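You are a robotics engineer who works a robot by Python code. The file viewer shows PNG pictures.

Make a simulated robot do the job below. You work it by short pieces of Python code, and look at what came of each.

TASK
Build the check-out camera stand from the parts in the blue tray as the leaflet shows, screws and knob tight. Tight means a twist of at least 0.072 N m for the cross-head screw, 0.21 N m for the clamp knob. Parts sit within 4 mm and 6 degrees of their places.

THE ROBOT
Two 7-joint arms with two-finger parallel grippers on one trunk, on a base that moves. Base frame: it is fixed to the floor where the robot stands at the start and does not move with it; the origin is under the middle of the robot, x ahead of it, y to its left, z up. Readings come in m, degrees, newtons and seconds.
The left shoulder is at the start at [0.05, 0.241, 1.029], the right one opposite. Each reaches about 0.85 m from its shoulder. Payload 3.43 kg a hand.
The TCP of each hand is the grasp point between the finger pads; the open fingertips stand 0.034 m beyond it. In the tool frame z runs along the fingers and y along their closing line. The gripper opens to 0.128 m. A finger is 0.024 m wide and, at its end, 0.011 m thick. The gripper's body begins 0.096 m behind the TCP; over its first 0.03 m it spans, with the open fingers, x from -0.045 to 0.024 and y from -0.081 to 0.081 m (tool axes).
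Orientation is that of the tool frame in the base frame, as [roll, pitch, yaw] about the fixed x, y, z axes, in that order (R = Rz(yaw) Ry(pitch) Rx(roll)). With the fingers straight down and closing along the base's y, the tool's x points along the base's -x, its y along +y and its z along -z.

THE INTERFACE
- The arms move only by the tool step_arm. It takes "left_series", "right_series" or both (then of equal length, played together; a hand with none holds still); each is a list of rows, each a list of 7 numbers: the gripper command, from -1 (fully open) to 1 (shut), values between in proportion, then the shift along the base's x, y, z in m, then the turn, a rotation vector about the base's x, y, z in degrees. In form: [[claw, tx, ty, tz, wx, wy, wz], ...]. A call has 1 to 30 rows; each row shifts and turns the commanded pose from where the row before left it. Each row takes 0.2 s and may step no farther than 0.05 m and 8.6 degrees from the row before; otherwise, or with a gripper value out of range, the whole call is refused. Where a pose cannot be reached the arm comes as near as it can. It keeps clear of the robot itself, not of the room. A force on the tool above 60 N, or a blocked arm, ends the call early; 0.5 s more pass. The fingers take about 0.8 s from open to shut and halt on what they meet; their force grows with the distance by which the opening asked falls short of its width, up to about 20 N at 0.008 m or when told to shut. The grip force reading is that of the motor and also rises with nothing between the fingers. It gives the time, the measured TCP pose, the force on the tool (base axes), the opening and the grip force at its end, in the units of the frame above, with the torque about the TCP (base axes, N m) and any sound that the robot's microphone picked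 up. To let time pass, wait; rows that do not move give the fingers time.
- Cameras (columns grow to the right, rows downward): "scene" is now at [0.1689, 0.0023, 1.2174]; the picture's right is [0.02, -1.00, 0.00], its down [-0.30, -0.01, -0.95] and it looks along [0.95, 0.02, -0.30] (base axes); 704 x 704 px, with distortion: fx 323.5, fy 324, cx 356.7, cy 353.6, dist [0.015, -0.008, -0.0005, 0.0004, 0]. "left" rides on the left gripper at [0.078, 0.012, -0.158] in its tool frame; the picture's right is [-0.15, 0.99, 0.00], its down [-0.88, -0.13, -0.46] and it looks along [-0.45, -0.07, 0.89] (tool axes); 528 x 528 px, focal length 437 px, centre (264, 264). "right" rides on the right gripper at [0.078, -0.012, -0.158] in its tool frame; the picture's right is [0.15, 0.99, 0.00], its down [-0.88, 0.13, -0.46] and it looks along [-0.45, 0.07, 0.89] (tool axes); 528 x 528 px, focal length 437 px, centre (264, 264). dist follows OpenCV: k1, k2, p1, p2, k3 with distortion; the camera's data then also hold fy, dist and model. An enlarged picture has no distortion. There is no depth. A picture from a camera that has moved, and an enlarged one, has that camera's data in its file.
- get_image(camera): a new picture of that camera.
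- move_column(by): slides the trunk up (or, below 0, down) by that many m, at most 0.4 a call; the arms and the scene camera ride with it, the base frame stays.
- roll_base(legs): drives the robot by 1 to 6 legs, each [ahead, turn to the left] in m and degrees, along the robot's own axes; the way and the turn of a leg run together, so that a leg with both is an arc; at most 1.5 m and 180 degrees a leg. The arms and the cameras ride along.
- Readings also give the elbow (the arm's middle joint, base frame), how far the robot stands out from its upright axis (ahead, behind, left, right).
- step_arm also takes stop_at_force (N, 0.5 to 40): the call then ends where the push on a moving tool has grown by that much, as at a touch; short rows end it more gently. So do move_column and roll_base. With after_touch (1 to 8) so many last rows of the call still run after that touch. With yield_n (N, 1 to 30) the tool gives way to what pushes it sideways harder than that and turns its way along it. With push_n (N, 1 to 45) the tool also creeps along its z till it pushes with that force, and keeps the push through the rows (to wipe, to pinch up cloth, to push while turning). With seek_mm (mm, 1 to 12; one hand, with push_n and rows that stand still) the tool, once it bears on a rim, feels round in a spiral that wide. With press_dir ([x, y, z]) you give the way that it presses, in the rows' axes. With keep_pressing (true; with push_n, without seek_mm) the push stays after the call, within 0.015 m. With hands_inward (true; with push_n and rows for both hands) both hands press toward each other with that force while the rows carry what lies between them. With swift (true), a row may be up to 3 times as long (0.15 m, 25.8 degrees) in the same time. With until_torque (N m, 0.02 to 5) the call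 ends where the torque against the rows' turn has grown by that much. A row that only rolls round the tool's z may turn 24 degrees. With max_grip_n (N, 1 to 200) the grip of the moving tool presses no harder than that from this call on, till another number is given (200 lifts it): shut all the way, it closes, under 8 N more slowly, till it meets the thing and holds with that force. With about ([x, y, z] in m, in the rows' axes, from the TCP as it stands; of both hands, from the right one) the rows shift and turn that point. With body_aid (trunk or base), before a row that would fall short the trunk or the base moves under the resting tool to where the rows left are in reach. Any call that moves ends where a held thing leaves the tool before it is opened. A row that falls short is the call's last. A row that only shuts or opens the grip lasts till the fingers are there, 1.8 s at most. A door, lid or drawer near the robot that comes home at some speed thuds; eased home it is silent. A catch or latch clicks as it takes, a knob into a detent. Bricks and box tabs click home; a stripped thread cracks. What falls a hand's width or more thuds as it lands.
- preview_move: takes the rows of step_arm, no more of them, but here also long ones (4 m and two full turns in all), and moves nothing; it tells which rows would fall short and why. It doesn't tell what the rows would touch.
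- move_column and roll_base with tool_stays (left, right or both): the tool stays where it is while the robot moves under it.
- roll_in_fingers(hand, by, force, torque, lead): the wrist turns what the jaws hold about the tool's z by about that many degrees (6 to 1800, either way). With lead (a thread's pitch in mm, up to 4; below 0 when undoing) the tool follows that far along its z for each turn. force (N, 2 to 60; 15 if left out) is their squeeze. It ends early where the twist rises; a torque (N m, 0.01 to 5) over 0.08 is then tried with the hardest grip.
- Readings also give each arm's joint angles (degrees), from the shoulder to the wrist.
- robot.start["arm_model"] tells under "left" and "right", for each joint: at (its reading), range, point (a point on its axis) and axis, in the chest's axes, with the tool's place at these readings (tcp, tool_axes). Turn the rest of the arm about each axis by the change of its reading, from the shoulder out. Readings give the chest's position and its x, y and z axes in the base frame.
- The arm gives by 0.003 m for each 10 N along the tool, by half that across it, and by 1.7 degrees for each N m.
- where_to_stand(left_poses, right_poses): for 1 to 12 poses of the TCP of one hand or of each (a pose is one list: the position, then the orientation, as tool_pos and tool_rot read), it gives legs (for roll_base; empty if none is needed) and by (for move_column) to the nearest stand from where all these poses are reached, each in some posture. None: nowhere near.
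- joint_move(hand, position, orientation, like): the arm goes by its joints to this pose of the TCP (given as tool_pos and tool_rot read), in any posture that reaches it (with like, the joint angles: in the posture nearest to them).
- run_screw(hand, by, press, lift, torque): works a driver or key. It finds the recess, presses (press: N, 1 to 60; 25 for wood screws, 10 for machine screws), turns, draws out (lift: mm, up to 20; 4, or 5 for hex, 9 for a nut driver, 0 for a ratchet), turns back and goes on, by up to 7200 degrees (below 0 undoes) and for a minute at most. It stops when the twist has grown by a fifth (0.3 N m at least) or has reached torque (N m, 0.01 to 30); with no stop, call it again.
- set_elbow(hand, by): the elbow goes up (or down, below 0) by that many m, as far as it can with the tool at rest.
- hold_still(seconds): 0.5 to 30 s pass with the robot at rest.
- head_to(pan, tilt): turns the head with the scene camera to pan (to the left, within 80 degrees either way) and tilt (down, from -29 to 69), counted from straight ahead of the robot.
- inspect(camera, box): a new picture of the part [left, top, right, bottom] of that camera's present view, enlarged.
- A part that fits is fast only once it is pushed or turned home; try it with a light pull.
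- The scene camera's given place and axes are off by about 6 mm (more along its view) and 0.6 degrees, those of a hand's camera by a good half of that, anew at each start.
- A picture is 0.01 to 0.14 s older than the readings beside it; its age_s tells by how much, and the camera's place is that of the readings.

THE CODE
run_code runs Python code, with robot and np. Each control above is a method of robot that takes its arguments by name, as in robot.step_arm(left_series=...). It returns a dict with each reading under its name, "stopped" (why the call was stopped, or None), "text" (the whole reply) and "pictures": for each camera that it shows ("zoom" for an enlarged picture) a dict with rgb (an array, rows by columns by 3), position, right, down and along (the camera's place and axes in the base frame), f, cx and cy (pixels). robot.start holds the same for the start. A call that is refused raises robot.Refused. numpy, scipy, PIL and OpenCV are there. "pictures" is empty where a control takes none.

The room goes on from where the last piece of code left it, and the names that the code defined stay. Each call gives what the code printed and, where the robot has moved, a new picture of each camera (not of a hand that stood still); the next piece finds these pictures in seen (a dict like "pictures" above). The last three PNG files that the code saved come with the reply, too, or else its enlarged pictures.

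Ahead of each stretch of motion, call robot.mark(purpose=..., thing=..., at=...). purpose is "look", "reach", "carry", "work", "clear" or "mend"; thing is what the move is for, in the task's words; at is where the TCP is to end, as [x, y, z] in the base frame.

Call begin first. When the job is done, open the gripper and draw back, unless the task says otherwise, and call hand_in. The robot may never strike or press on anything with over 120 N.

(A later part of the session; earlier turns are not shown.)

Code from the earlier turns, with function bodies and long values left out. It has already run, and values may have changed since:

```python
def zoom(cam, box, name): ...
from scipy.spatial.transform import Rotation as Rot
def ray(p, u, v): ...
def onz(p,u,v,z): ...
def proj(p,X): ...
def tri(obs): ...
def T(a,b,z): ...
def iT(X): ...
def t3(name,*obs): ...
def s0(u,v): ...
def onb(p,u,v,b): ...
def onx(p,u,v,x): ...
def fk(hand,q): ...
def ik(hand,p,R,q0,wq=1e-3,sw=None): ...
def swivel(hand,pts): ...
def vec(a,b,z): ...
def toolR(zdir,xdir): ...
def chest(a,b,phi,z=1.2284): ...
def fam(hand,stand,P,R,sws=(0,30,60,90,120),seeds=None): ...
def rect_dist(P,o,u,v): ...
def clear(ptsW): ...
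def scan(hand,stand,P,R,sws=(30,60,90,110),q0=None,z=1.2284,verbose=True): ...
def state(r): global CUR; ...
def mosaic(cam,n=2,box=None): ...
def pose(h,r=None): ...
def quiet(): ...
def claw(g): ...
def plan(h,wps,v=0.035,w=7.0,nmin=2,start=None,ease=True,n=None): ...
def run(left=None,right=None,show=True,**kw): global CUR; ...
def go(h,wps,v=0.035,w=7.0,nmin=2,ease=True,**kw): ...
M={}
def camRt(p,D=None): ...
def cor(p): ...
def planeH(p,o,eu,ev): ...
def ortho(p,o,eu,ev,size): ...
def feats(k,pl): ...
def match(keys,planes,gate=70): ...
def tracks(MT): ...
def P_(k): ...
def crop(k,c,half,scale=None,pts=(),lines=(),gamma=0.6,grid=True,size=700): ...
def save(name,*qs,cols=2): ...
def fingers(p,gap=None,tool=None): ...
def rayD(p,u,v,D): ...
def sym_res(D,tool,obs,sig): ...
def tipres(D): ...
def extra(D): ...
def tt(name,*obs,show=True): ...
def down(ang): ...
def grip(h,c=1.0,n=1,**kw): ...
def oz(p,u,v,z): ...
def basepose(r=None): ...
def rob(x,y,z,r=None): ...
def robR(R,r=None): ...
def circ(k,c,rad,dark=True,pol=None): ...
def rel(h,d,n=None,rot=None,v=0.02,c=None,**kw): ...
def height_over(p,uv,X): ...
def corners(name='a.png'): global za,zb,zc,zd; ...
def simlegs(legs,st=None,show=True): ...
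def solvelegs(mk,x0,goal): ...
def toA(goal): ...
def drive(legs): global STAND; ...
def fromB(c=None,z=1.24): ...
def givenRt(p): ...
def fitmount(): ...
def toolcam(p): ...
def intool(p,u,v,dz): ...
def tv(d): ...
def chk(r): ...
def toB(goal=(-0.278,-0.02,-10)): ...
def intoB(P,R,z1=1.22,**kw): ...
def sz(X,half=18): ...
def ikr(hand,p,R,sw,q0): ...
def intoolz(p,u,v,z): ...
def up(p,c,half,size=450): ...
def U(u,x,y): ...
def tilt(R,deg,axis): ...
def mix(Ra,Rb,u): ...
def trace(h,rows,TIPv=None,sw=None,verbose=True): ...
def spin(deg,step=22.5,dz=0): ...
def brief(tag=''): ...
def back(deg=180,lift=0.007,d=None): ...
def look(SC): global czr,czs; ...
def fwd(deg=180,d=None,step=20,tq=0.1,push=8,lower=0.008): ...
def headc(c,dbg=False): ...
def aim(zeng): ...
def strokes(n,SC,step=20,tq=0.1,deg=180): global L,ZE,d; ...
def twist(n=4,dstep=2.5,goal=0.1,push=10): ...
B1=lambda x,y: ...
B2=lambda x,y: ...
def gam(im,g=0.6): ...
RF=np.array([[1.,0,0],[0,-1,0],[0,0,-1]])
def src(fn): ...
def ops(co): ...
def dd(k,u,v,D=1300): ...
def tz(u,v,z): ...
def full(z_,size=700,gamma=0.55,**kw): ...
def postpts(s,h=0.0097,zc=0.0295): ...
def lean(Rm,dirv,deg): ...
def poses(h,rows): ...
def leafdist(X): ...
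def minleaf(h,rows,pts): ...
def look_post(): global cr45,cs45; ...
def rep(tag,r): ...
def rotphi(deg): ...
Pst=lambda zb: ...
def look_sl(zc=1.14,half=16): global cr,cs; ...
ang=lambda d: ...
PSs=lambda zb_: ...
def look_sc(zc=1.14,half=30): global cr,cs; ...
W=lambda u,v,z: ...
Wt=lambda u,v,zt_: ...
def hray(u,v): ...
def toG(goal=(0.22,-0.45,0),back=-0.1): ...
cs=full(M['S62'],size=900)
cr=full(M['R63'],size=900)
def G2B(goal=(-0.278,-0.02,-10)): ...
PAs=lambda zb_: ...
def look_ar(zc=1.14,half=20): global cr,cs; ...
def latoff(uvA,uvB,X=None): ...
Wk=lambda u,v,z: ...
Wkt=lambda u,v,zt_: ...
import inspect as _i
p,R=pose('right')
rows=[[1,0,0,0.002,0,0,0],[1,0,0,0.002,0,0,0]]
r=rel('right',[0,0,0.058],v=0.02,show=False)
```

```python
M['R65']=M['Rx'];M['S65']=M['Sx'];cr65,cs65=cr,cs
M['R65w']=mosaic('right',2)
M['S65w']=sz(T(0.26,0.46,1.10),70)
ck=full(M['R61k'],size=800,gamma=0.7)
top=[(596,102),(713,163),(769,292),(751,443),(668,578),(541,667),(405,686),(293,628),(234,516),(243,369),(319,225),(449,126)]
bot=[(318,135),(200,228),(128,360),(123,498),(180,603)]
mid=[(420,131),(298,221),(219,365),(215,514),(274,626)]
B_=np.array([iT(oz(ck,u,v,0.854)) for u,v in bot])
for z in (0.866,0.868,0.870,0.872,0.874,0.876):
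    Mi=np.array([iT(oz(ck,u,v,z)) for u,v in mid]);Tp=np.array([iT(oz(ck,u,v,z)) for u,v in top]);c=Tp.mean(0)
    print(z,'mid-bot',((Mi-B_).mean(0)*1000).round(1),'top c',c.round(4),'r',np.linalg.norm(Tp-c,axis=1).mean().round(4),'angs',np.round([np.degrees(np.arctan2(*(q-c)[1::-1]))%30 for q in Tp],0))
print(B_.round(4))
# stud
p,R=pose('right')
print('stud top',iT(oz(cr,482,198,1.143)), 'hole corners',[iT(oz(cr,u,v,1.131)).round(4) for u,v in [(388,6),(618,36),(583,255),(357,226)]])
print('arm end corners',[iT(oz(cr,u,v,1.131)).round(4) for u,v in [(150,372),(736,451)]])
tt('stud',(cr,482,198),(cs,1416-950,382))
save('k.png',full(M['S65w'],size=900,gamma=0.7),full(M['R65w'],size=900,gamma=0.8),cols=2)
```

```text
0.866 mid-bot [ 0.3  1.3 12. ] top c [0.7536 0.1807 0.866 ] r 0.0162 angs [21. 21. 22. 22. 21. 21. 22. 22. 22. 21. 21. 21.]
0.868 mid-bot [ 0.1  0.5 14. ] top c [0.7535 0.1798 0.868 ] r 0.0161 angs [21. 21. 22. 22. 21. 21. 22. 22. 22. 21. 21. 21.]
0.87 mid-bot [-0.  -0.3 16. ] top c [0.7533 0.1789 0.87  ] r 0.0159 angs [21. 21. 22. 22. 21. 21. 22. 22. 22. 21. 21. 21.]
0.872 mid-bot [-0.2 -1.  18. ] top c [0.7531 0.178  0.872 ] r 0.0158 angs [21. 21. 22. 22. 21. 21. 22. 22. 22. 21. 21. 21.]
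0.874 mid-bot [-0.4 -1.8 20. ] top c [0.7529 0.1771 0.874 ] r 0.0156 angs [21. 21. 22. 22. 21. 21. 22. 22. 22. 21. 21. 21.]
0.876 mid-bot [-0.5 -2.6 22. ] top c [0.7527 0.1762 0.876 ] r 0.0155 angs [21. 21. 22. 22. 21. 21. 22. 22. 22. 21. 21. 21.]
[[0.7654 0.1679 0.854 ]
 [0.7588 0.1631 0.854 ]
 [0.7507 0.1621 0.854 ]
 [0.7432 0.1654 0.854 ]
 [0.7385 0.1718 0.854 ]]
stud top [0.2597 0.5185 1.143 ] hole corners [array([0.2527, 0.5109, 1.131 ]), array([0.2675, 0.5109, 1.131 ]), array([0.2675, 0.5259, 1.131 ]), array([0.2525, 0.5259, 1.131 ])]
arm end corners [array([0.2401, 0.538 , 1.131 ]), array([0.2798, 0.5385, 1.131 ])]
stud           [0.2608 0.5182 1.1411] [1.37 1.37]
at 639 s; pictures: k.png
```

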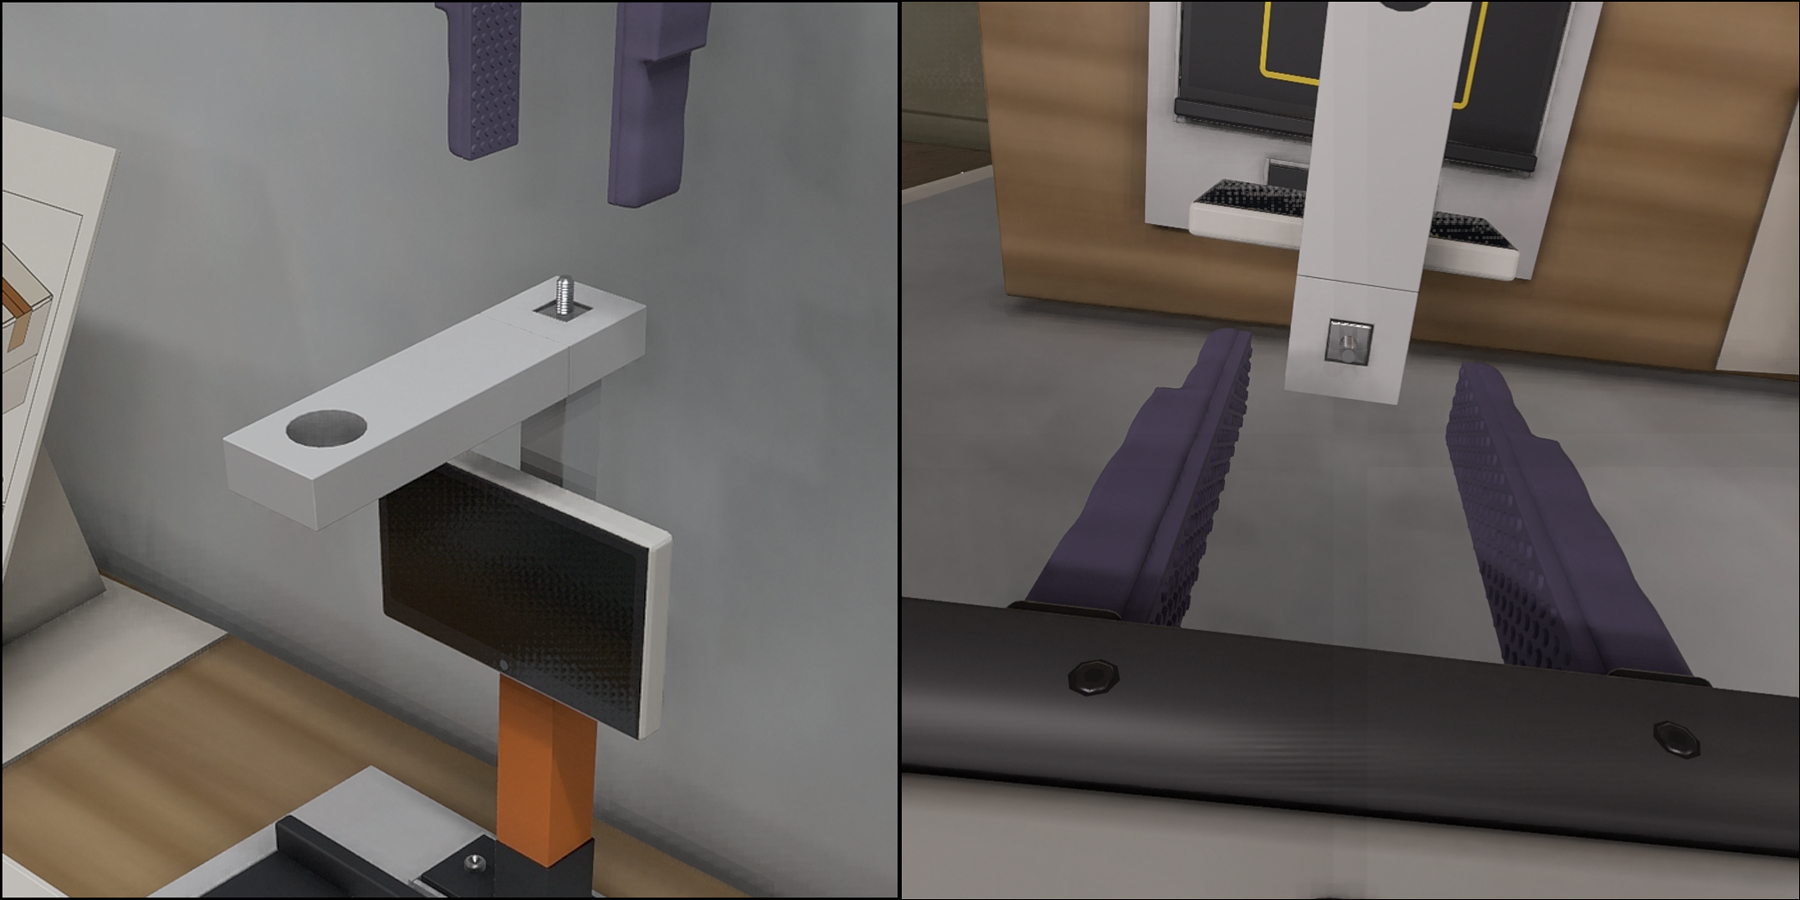

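```python
KN=T(0.7533,0.179,0)
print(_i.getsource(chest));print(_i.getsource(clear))
for goal in [(0.30,-0.45,0),(0.36,-0.45,0),(0.42,-0.42,0),(0.42,-0.40,10),(0.50,-0.315,25)]:
    print('goal',goal)
    for a_ in (96.5,126.5,156.5,186.5,66.5):
        print(' ang',a_); scan('right',goal,KN+vec(0,0,0.890),down(a_),sws=(40,70,100))
for goal in [(0.30,-0.45,0),(0.36,-0.45,0),(0.42,-0.45,0)]:
    for back in (-0.1,-0.13): toG(goal,back)
print(CUR['chest position'],CUR['trunk travel left (down, up)'],swivel('right',fk('right',np.array(CUR['right_joint angles']))[2]))
```

```text
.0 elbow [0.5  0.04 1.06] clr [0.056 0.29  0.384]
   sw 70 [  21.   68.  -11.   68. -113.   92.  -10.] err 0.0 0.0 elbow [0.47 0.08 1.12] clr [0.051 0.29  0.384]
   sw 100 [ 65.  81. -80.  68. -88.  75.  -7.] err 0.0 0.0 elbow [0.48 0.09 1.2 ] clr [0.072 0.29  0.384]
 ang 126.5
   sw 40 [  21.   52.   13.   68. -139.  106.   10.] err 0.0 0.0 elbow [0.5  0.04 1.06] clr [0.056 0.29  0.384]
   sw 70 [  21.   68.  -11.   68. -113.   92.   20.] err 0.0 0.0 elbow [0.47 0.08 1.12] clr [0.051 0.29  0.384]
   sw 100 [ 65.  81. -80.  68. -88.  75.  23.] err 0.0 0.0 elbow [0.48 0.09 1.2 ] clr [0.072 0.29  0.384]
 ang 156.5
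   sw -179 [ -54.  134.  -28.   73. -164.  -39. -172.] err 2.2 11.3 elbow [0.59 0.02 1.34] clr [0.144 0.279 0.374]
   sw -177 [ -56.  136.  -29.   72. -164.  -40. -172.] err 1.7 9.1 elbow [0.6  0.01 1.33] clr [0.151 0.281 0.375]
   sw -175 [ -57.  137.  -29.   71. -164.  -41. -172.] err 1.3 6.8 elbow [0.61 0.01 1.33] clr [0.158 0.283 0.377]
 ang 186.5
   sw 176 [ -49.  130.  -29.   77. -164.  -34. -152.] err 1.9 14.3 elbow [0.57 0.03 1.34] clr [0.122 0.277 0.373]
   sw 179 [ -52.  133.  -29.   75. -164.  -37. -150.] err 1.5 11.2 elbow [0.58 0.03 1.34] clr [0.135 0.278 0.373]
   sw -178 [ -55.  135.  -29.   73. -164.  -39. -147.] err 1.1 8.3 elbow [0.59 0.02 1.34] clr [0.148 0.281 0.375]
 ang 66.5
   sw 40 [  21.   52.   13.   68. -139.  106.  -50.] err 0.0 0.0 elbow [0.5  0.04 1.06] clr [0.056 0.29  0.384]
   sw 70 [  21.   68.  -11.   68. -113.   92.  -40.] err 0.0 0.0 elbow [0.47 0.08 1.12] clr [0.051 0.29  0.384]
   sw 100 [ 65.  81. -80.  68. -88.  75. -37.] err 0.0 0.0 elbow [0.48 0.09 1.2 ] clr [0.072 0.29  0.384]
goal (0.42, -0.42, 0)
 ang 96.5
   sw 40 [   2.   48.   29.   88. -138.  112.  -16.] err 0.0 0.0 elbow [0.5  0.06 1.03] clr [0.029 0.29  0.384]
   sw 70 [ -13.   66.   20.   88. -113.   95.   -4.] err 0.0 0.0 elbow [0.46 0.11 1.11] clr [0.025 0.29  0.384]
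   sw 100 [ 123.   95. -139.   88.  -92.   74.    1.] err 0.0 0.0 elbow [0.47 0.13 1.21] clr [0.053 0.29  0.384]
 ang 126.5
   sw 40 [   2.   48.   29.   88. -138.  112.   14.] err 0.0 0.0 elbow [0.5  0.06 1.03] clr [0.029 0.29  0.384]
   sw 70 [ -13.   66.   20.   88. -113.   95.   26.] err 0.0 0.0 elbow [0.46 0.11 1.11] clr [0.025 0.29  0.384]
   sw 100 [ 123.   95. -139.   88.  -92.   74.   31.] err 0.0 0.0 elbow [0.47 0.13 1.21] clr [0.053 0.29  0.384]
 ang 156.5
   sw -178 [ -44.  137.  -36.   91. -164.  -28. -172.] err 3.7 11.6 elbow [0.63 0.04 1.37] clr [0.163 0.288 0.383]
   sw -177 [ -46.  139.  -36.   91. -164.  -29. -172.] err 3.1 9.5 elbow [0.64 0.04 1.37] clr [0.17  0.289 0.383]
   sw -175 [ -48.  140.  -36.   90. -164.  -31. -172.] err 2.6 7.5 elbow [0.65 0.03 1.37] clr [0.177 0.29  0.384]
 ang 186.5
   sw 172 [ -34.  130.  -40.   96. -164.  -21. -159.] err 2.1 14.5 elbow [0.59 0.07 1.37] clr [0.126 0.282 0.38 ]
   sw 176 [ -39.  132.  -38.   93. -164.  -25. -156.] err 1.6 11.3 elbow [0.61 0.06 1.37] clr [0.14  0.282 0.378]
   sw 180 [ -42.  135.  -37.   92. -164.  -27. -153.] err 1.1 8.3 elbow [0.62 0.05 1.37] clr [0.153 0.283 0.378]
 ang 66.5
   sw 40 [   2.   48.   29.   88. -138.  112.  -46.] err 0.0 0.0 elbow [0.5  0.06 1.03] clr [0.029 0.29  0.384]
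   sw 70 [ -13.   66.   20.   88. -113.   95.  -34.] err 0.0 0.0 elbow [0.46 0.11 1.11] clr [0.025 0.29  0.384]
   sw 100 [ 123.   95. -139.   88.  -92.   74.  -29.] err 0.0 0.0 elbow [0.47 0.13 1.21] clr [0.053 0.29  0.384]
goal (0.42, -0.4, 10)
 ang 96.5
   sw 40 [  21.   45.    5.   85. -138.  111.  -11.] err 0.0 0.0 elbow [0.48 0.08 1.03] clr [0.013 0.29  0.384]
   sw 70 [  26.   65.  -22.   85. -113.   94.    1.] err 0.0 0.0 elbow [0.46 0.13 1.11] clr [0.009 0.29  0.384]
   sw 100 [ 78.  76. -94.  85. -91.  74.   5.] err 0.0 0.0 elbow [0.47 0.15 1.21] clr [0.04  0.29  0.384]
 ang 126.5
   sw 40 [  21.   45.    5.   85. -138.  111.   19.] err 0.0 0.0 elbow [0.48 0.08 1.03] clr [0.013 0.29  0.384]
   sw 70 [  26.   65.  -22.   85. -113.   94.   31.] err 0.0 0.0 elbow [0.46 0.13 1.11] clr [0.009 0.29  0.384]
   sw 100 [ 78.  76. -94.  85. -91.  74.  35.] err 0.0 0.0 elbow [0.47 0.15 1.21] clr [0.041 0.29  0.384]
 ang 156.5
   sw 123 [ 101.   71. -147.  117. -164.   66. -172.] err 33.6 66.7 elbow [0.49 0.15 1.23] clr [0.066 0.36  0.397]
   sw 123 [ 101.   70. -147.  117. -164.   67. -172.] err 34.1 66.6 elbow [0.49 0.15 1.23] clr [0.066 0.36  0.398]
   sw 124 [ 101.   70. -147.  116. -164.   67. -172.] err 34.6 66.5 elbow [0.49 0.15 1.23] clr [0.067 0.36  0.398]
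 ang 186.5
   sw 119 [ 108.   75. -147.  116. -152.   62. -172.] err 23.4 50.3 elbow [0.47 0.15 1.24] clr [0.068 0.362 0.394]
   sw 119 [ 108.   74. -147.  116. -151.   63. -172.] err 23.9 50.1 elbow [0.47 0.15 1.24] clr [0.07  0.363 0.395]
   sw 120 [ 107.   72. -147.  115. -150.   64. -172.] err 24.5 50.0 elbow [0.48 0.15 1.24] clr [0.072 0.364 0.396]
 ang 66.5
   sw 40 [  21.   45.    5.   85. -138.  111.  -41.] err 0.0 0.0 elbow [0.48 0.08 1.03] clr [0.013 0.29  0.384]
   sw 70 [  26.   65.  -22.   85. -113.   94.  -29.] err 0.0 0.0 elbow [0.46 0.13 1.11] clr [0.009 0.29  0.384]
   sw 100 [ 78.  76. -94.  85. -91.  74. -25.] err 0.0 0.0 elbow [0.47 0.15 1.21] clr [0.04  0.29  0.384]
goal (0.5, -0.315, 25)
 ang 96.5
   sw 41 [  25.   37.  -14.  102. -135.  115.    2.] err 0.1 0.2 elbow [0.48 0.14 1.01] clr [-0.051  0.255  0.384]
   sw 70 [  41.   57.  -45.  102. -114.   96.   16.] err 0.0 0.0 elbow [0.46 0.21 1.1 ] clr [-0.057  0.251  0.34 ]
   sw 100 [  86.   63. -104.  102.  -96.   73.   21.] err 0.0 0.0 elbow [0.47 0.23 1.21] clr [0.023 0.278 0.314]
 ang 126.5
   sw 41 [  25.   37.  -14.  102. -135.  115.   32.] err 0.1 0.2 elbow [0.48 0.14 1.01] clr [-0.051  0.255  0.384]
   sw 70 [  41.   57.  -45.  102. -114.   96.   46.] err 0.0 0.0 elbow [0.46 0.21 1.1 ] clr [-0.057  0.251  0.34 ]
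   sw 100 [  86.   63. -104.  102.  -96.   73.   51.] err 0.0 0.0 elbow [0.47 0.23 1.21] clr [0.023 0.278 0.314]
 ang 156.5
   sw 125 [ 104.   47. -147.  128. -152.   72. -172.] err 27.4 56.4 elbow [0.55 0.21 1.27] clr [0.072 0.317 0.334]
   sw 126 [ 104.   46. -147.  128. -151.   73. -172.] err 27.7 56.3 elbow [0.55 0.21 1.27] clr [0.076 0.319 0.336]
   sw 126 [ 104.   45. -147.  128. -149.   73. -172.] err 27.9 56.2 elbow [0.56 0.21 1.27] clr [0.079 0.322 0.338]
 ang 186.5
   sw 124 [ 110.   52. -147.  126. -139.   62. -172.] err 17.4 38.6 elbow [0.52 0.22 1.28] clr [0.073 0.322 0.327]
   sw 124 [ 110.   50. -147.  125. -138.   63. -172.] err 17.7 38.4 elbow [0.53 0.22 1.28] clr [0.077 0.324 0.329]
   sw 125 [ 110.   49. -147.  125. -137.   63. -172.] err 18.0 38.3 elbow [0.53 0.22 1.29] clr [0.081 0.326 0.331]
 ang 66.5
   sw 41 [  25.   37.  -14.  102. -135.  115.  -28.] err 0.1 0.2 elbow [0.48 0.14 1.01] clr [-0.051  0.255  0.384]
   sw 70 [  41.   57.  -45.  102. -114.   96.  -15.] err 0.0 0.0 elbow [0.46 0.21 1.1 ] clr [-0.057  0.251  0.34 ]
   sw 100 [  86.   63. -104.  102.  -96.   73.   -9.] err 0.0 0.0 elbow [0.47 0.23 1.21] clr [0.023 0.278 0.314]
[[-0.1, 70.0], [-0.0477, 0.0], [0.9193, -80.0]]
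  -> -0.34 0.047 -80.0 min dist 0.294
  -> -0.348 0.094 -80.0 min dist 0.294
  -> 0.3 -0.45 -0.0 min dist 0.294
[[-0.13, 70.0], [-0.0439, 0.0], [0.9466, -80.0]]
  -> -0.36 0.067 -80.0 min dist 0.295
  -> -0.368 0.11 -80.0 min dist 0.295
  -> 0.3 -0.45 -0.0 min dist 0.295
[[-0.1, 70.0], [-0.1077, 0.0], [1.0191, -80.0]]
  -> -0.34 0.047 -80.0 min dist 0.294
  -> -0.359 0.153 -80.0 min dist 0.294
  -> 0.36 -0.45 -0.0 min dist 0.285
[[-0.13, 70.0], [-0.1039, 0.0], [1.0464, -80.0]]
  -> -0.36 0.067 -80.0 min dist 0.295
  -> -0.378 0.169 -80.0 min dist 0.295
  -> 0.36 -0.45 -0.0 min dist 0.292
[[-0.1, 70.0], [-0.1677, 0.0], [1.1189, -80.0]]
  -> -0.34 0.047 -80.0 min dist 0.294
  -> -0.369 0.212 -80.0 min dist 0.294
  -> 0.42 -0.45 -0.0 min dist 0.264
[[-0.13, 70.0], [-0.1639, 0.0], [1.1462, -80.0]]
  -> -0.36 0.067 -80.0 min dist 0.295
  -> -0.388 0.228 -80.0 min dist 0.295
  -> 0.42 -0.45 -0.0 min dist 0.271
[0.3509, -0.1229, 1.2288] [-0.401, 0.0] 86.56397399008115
at 639 s; pictures: none, as the robot has not moved
```

```python
p,R=pose('right')
Pc=rob(0.40,-0.2,1.24);Rc_=robR(RF)
rows=plan('right',[(T(0.25,0.44,1.225),mix(R,Rc_,0.15),None),(T(0.21,0.28,1.24),mix(R,Rc_,0.6),None),(Pc,Rc_,claw(0.05))])
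print(len(rows),minleaf('right',rows,[(0,0.04,0.034),(0,-0.04,0.034),(0,0,0.034)]))
trace('right',rows)
legs=toG((0.31,-0.45,0),-0.12)
assert minleaf('right',rows,[(0,0.04,0.034),(0,-0.04,0.034),(0,0,0.034)])>0.05
robot.mark(purpose='clear',thing='camera arm',at=[float(x) for x in Pc])
chk(run(right=rows))
robot.mark(purpose='reach',thing='clamp knob',at=[float(x) for x in KN+vec(0,0,0.891)])
r=drive(legs)
```

```text
15 0.08633256587987191
2 [0.25 0.43 1.23] [ 139.   63. -119.   64.  -78.  113.  -68.] err 0 0 elb [-0.03  0.45  1.34] clr [0.204 0.444 0.094] tip 
5 [0.23 0.35 1.23] [ 139.   63. -114.   80.  -72.  114.  -31.] err 0 0 elb [-0.03  0.45  1.34] clr [0.204 0.491 0.096] tip 
8 [0.2  0.26 1.24] [ 132.   58. -102.   90.  -68.  114.    6.] err 0 0 elb [-0.    0.43  1.35] clr [0.197 0.537 0.113] tip 
11 [0.17 0.17 1.24] [123.  50. -88.  97. -64. 114.  41.] err 0 0 elb [0.03 0.4  1.35] clr [0.182 0.537 0.149] tip 
14 [0.16 0.11 1.24] [118.  42. -80.  98. -63. 114.  64.] err 0 0 elb [0.06 0.36 1.35] clr [0.167 0.525 0.187] tip 
[[-0.12, 70.0], [-0.0552, 0.0], [0.9541, -80.0]]
  -> -0.353 0.06 -80.0 min dist 0.294
  -> -0.363 0.115 -80.0 min dist 0.294
  -> 0.31 -0.45 -0.0 min dist 0.294
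t 642.1 stop None | base [-0.274 -0.019] phi -10.0 out [0.501, 0.28, 0.587, 0.499] cz 1.2289
 left: tcp [ 0.0923 -0.3428  1.2291] rot [-179.7  -45.1  -32.7] gap 0.0454 gf 0.0 F [ 0.7  1.1 -0.9] q [121.  70. -99.  95. -38.  86. -58.] elb [-0.22 -0.56  1.29]
 right: tcp [0.155  0.1068 1.2377] rot [-179.8   -0.2   56.9] gap 0.0504 gf 0.0 F [ 0.1 -0.1 -0.1] q [ 142.   40. -112.   98.  -51.   98.   53.] elb [0.01 0.36 1.42]
 >> right joints allow a turn about the tool's z of: [130.0, -230.0]
 >> stops so far: 2
t 650.8 stop None | base [ 0.319 -0.451] phi 0.9 out [0.501, 0.28, 0.586, 0.499] cz 1.2305
 left: tcp [ 0.7415 -0.6937  1.2296] rot [-179.7  -45.2  -43.9] gap 0.0454 gf 0.0 F [ 0.2  0.4 -0.3] q [121.  70. -98.  95. -38.  86. -58.] elb [ 0.48 -0.97  1.29]
 right: tcp [ 0.7157 -0.2403  1.2394] rot [-179.6   -0.3   45.9] gap 0.0504 gf 0.0 F [-0.3 -0.  -0.4] q [ 142.   40. -114.   98.  -50.   97.   52.] elb [ 0.52 -0.02  1.42]
 >> stops so far: 2
 >> cut short: leg 3
at 651 s; pictures: scene, right, left
```

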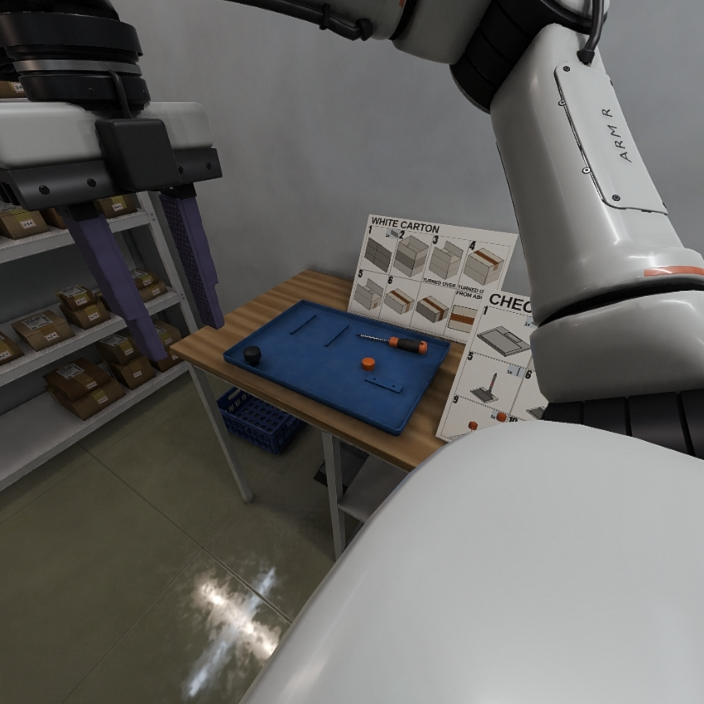

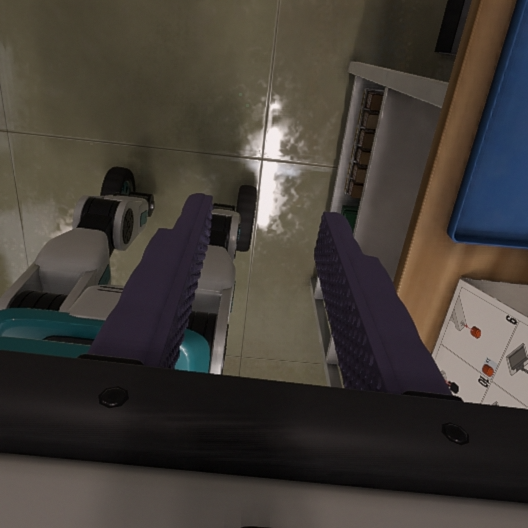

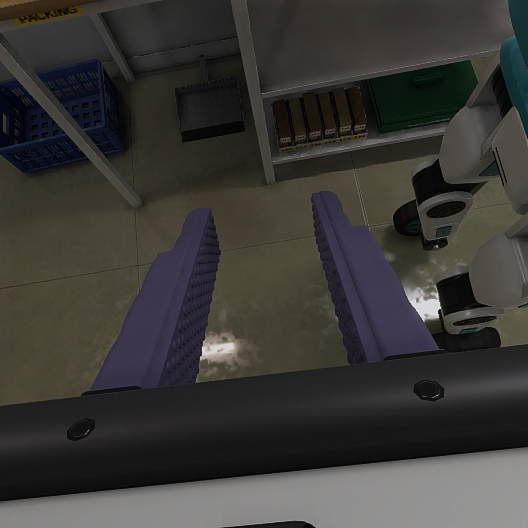

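```python
M['S66']=mosaic('scene',1,[330,335,420,425]); M['S66c']=mosaic('scene',1,[222,325,282,385])
c1=full(M['S66'],size=900,gamma=0.7,pts=[KN+vec(0,0,0.872)]);c2=full(M['S66c'],size=900,gamma=0.5)
save('a.png',c1,c2)
rows=plan('right',[(T(0.735,0.02,1.12),down(93),None),(KN+vec(0,0,0.935),down(96.5),claw(0.046))])
trace('right',rows)
print(robot.preview_move(right_series=rows)['text'])
```

```text
2 [ 0.72 -0.17  1.21] [ 149.   48. -128.  102.  -53.   93.   43.] err 0 0 elb [0.48 0.02 1.41] clr [0.297 0.565 0.531] tip 
5 [ 0.73 -0.08  1.17] [ 155.   55. -145.  100.  -58.   89.   30.] err 0 0 elb [0.45 0.04 1.39] clr [0.269 0.538 0.504] tip 
8 [0.73 0.01 1.13] [ 152.   64. -147.   93.  -67.   91.   19.] err 0 1 elb [0.44 0.07 1.35] clr [0.218 0.496 0.478] tip 
11 [0.74 0.07 1.06] [ 142.   70. -147.   85.  -74.   86.   10.] err 0 1 elb [0.44 0.08 1.31] clr [0.18  0.458 0.465] tip 
14 [0.75 0.14 0.98] [ 127.   71. -143.   73.  -73.   76.   -1.] err 0 0 elb [0.46 0.08 1.29] clr [0.139 0.374 0.426] tip 
17 [0.75 0.18 0.94] [ 104.   70. -125.   59.  -74.   74.   -9.] err 0 0 elb [0.48 0.08 1.25] clr [0.105 0.313 0.384] tip 
every row is in reach
at 651 s; pictures: scene, a.png
```

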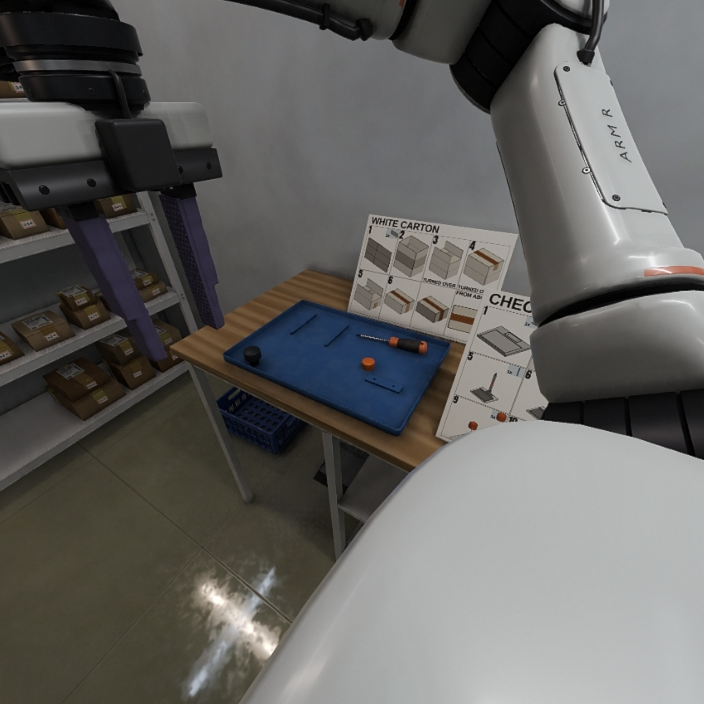

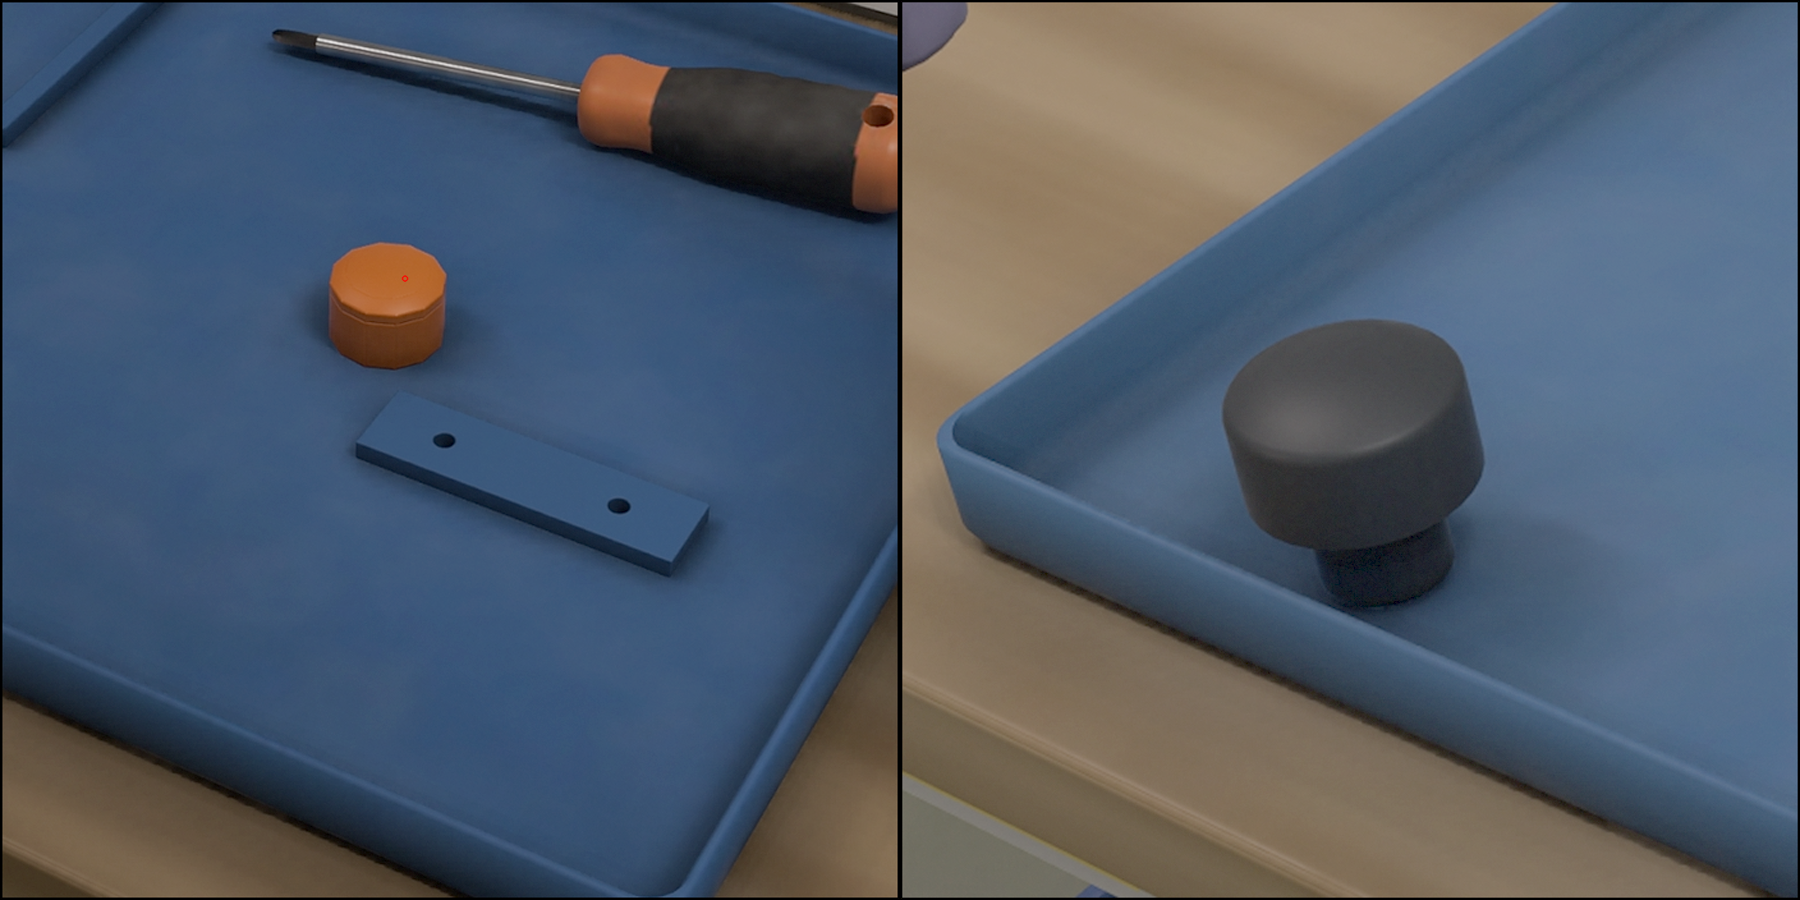

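```python
Ks=oz(c1,388,277,0.872);print(iT(Ks))
Kx=(Ks+KN+vec(0,0,0.872))/2;Kx[2]=0
rows=plan('right',[(T(0.735,0.02,1.12),down(93),None),(Kx+vec(0,0,0.935),down(96.5),claw(0.046))])
robot.mark(purpose='reach',thing='clamp knob',at=[float(x) for x in Kx+vec(0,0,0.891)])
chk(run(right=rows))
M['R67']=mosaic('right',1,[205,150,325,270]);cr=full(M['R67'],size=950,gamma=0.8)
M['S67']=sz(Kx+vec(0,0,0.885),25);cs=full(M['S67'],size=950,gamma=0.7)
save('a.png',cr,cs)
```

```text
[0.7576 0.1771 0.872 ]
t 654.8 stop None | base [ 0.32  -0.451] phi 0.9 out [0.549, 0.28, 0.586, 0.687] cz 1.2288
 left: tcp [ 0.7429 -0.6931  1.2294] rot [-179.7  -45.2  -43.9] gap 0.0454 gf 0.0 F [ 0.   0.  -0.2] q [121.  70. -98.  95. -38.  87. -58.] elb [ 0.48 -0.97  1.29]
 right: tcp [0.7559 0.1779 0.9359] rot [180.    0.3  40.6] gap 0.0474 gf 0.1 F [-0.3 -0.4 -1.3] q [ 103.   70. -123.   58.  -75.   75.   -9.] elb [0.48 0.08 1.25]
 >> right joints allow a turn about the tool's z of: [180.0, -160.0]
 >> stops so far: 2
at 655 s; pictures: scene, right, a.png
```

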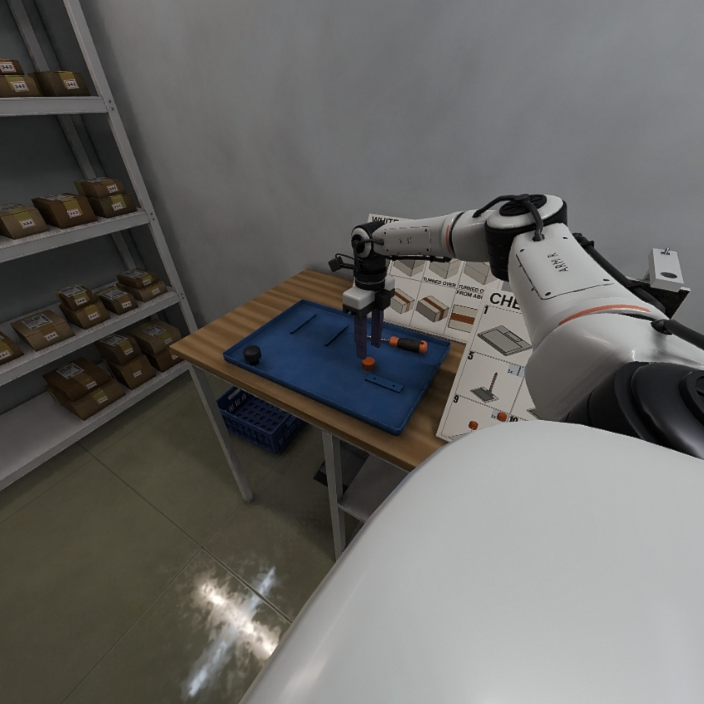

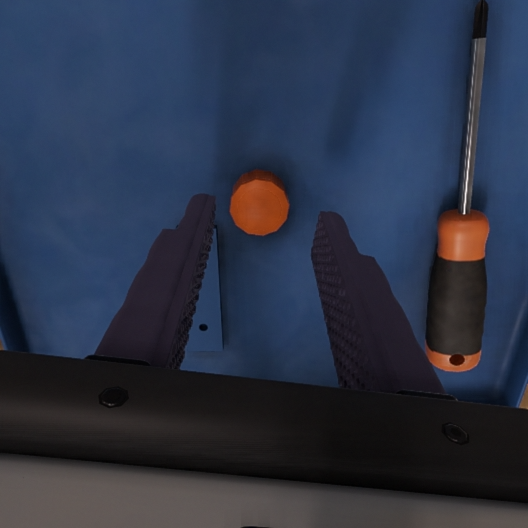

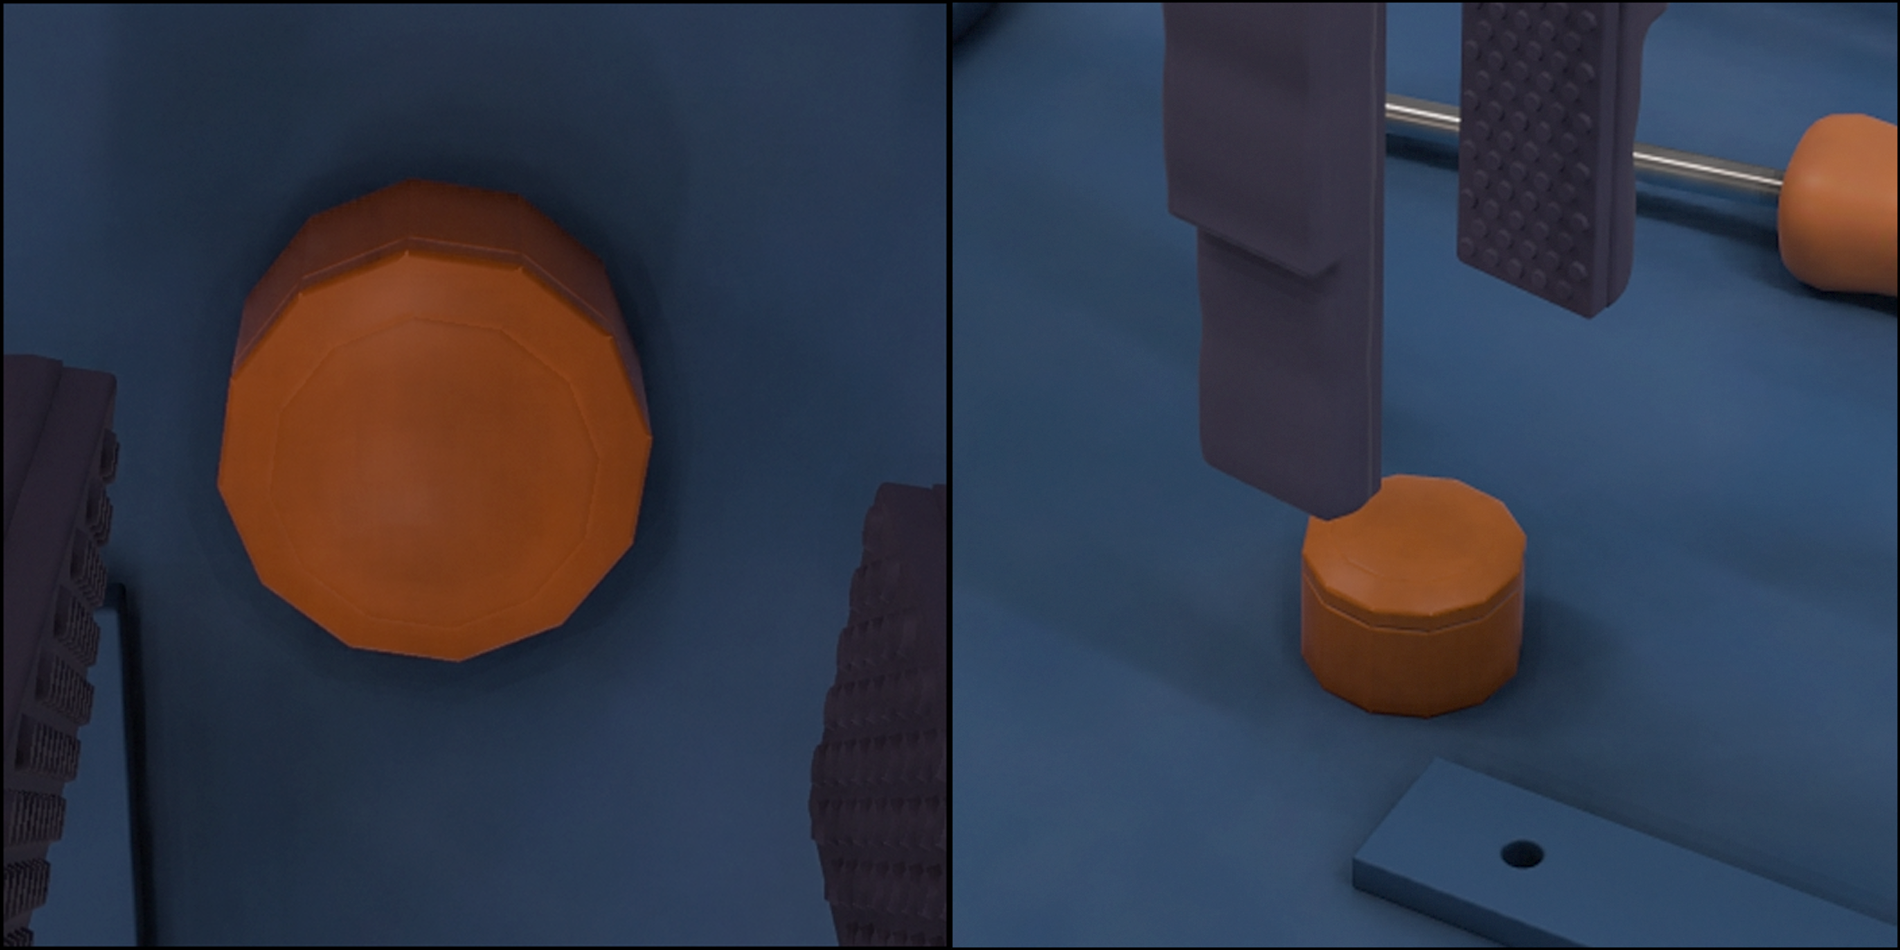

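```python
p,R=pose('right')
top=[(407,253),(521,267),(612,336),(652,437),(634,543),(562,625),(459,661),(351,646),(263,582),(218,485),(232,379),(300,294)]
mid=[(409,237),(522,252),(610,320),(302,278)]
bot=[(413,179),(520,194),(604,259),(311,215)]
B_=np.array([iT(oz(cr,u,v,0.854)) for u,v in bot])
for z in (0.868,0.870,0.872,0.874):
    Mi=np.array([iT(oz(cr,u,v,z)) for u,v in mid]);Tp=np.array([iT(oz(cr,u,v,z)) for u,v in top]);c=Tp.mean(0)
    print(z,'mid-bot',((Mi-B_).mean(0)*1000).round(1),'top c',c.round(4),'r',np.linalg.norm(Tp-c,axis=1).mean().round(4),'angs',np.round([np.degrees(np.arctan2(*(q-c)[1::-1]))%30 for q in Tp],0))
uc=np.mean(top,0);print(uc)
print('in tool',[ (z,intoolz(cr,*uc,z).round(4)) for z in (0.062,0.064)])
tt('top',(cr,*uc),(cs,1414-950,546))
print(iT(p))
```

```text
0.868 mid-bot [-0.4 -0.1 14. ] top c [0.7535 0.1784 0.868 ] r 0.0161 angs [21. 21. 21. 21. 21. 22. 21. 21. 22. 22. 22. 21.]
0.87 mid-bot [ 0.2 -0.2 16. ] top c [0.7542 0.1784 0.87  ] r 0.016 angs [21. 21. 21. 21. 21. 22. 21. 21. 22. 22. 22. 21.]
0.872 mid-bot [ 0.8 -0.2 18. ] top c [0.7549 0.1784 0.872 ] r 0.0158 angs [21. 21. 21. 21. 21. 22. 21. 21. 22. 22. 22. 21.]
0.874 mid-bot [ 1.4 -0.2 20. ] top c [0.7557 0.1784 0.874 ] r 0.0157 angs [21. 21. 21. 21. 21. 22. 21. 21. 22. 22. 22. 21.]
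[434.25 459.  ]
in tool [(0.062, array([-0.0015, -0.0025,  0.062 ])), (0.064, array([-0.0022, -0.0024,  0.064 ]))]
top            [0.7562 0.1775 0.8719] [1.32 1.32]
[0.7559 0.1779 0.9359]
at 655 s; pictures: none, as the robot has not moved
```

```python
t_,R_=toolcam(cr);print(iT(t_),iT(p),np.degrees(Rot.from_matrix(R_@R.T).as_rotvec()))
Kx=t_+R_@intoolz(cr,*uc,0.065);print(iT(Kx));Kx[2]=0
robot.mark(purpose='reach',thing='clamp knob',at=[float(x) for x in Kx+vec(0,0,0.8915)])
rows=plan('right',[(Kx+vec(0,0,0.912),down(96.5),claw(0.044)),(Kx+vec(0,0,0.8915),down(96.5),claw(0.044))],v=0.012)
r=chk(run(right=rows,show=False));rep('down',r)
M['R68']=mosaic('right',1,[195,185,335,325]);cr=full(M['R68'],size=950,gamma=0.8)
M['S68']=sz(Kx+vec(0,0,0.868),18);cs=full(M['S68'],size=950,gamma=0.7)
save('a.png',cr,cs)
```

```text
[0.7569 0.181  0.9348] [0.7559 0.1779 0.9359] [-0.0261 -0.1    -0.0692]
[0.7544 0.1784 0.8698]
down [0.7549 0.1781 0.8907] F [-0.1  0.6  0. ] Fnow [-0.1  0.6  0. ] Tq [0.0, -0.02, -0.04] gap 0.0444 [] None
at 656 s; pictures: scene, right, a.png
```

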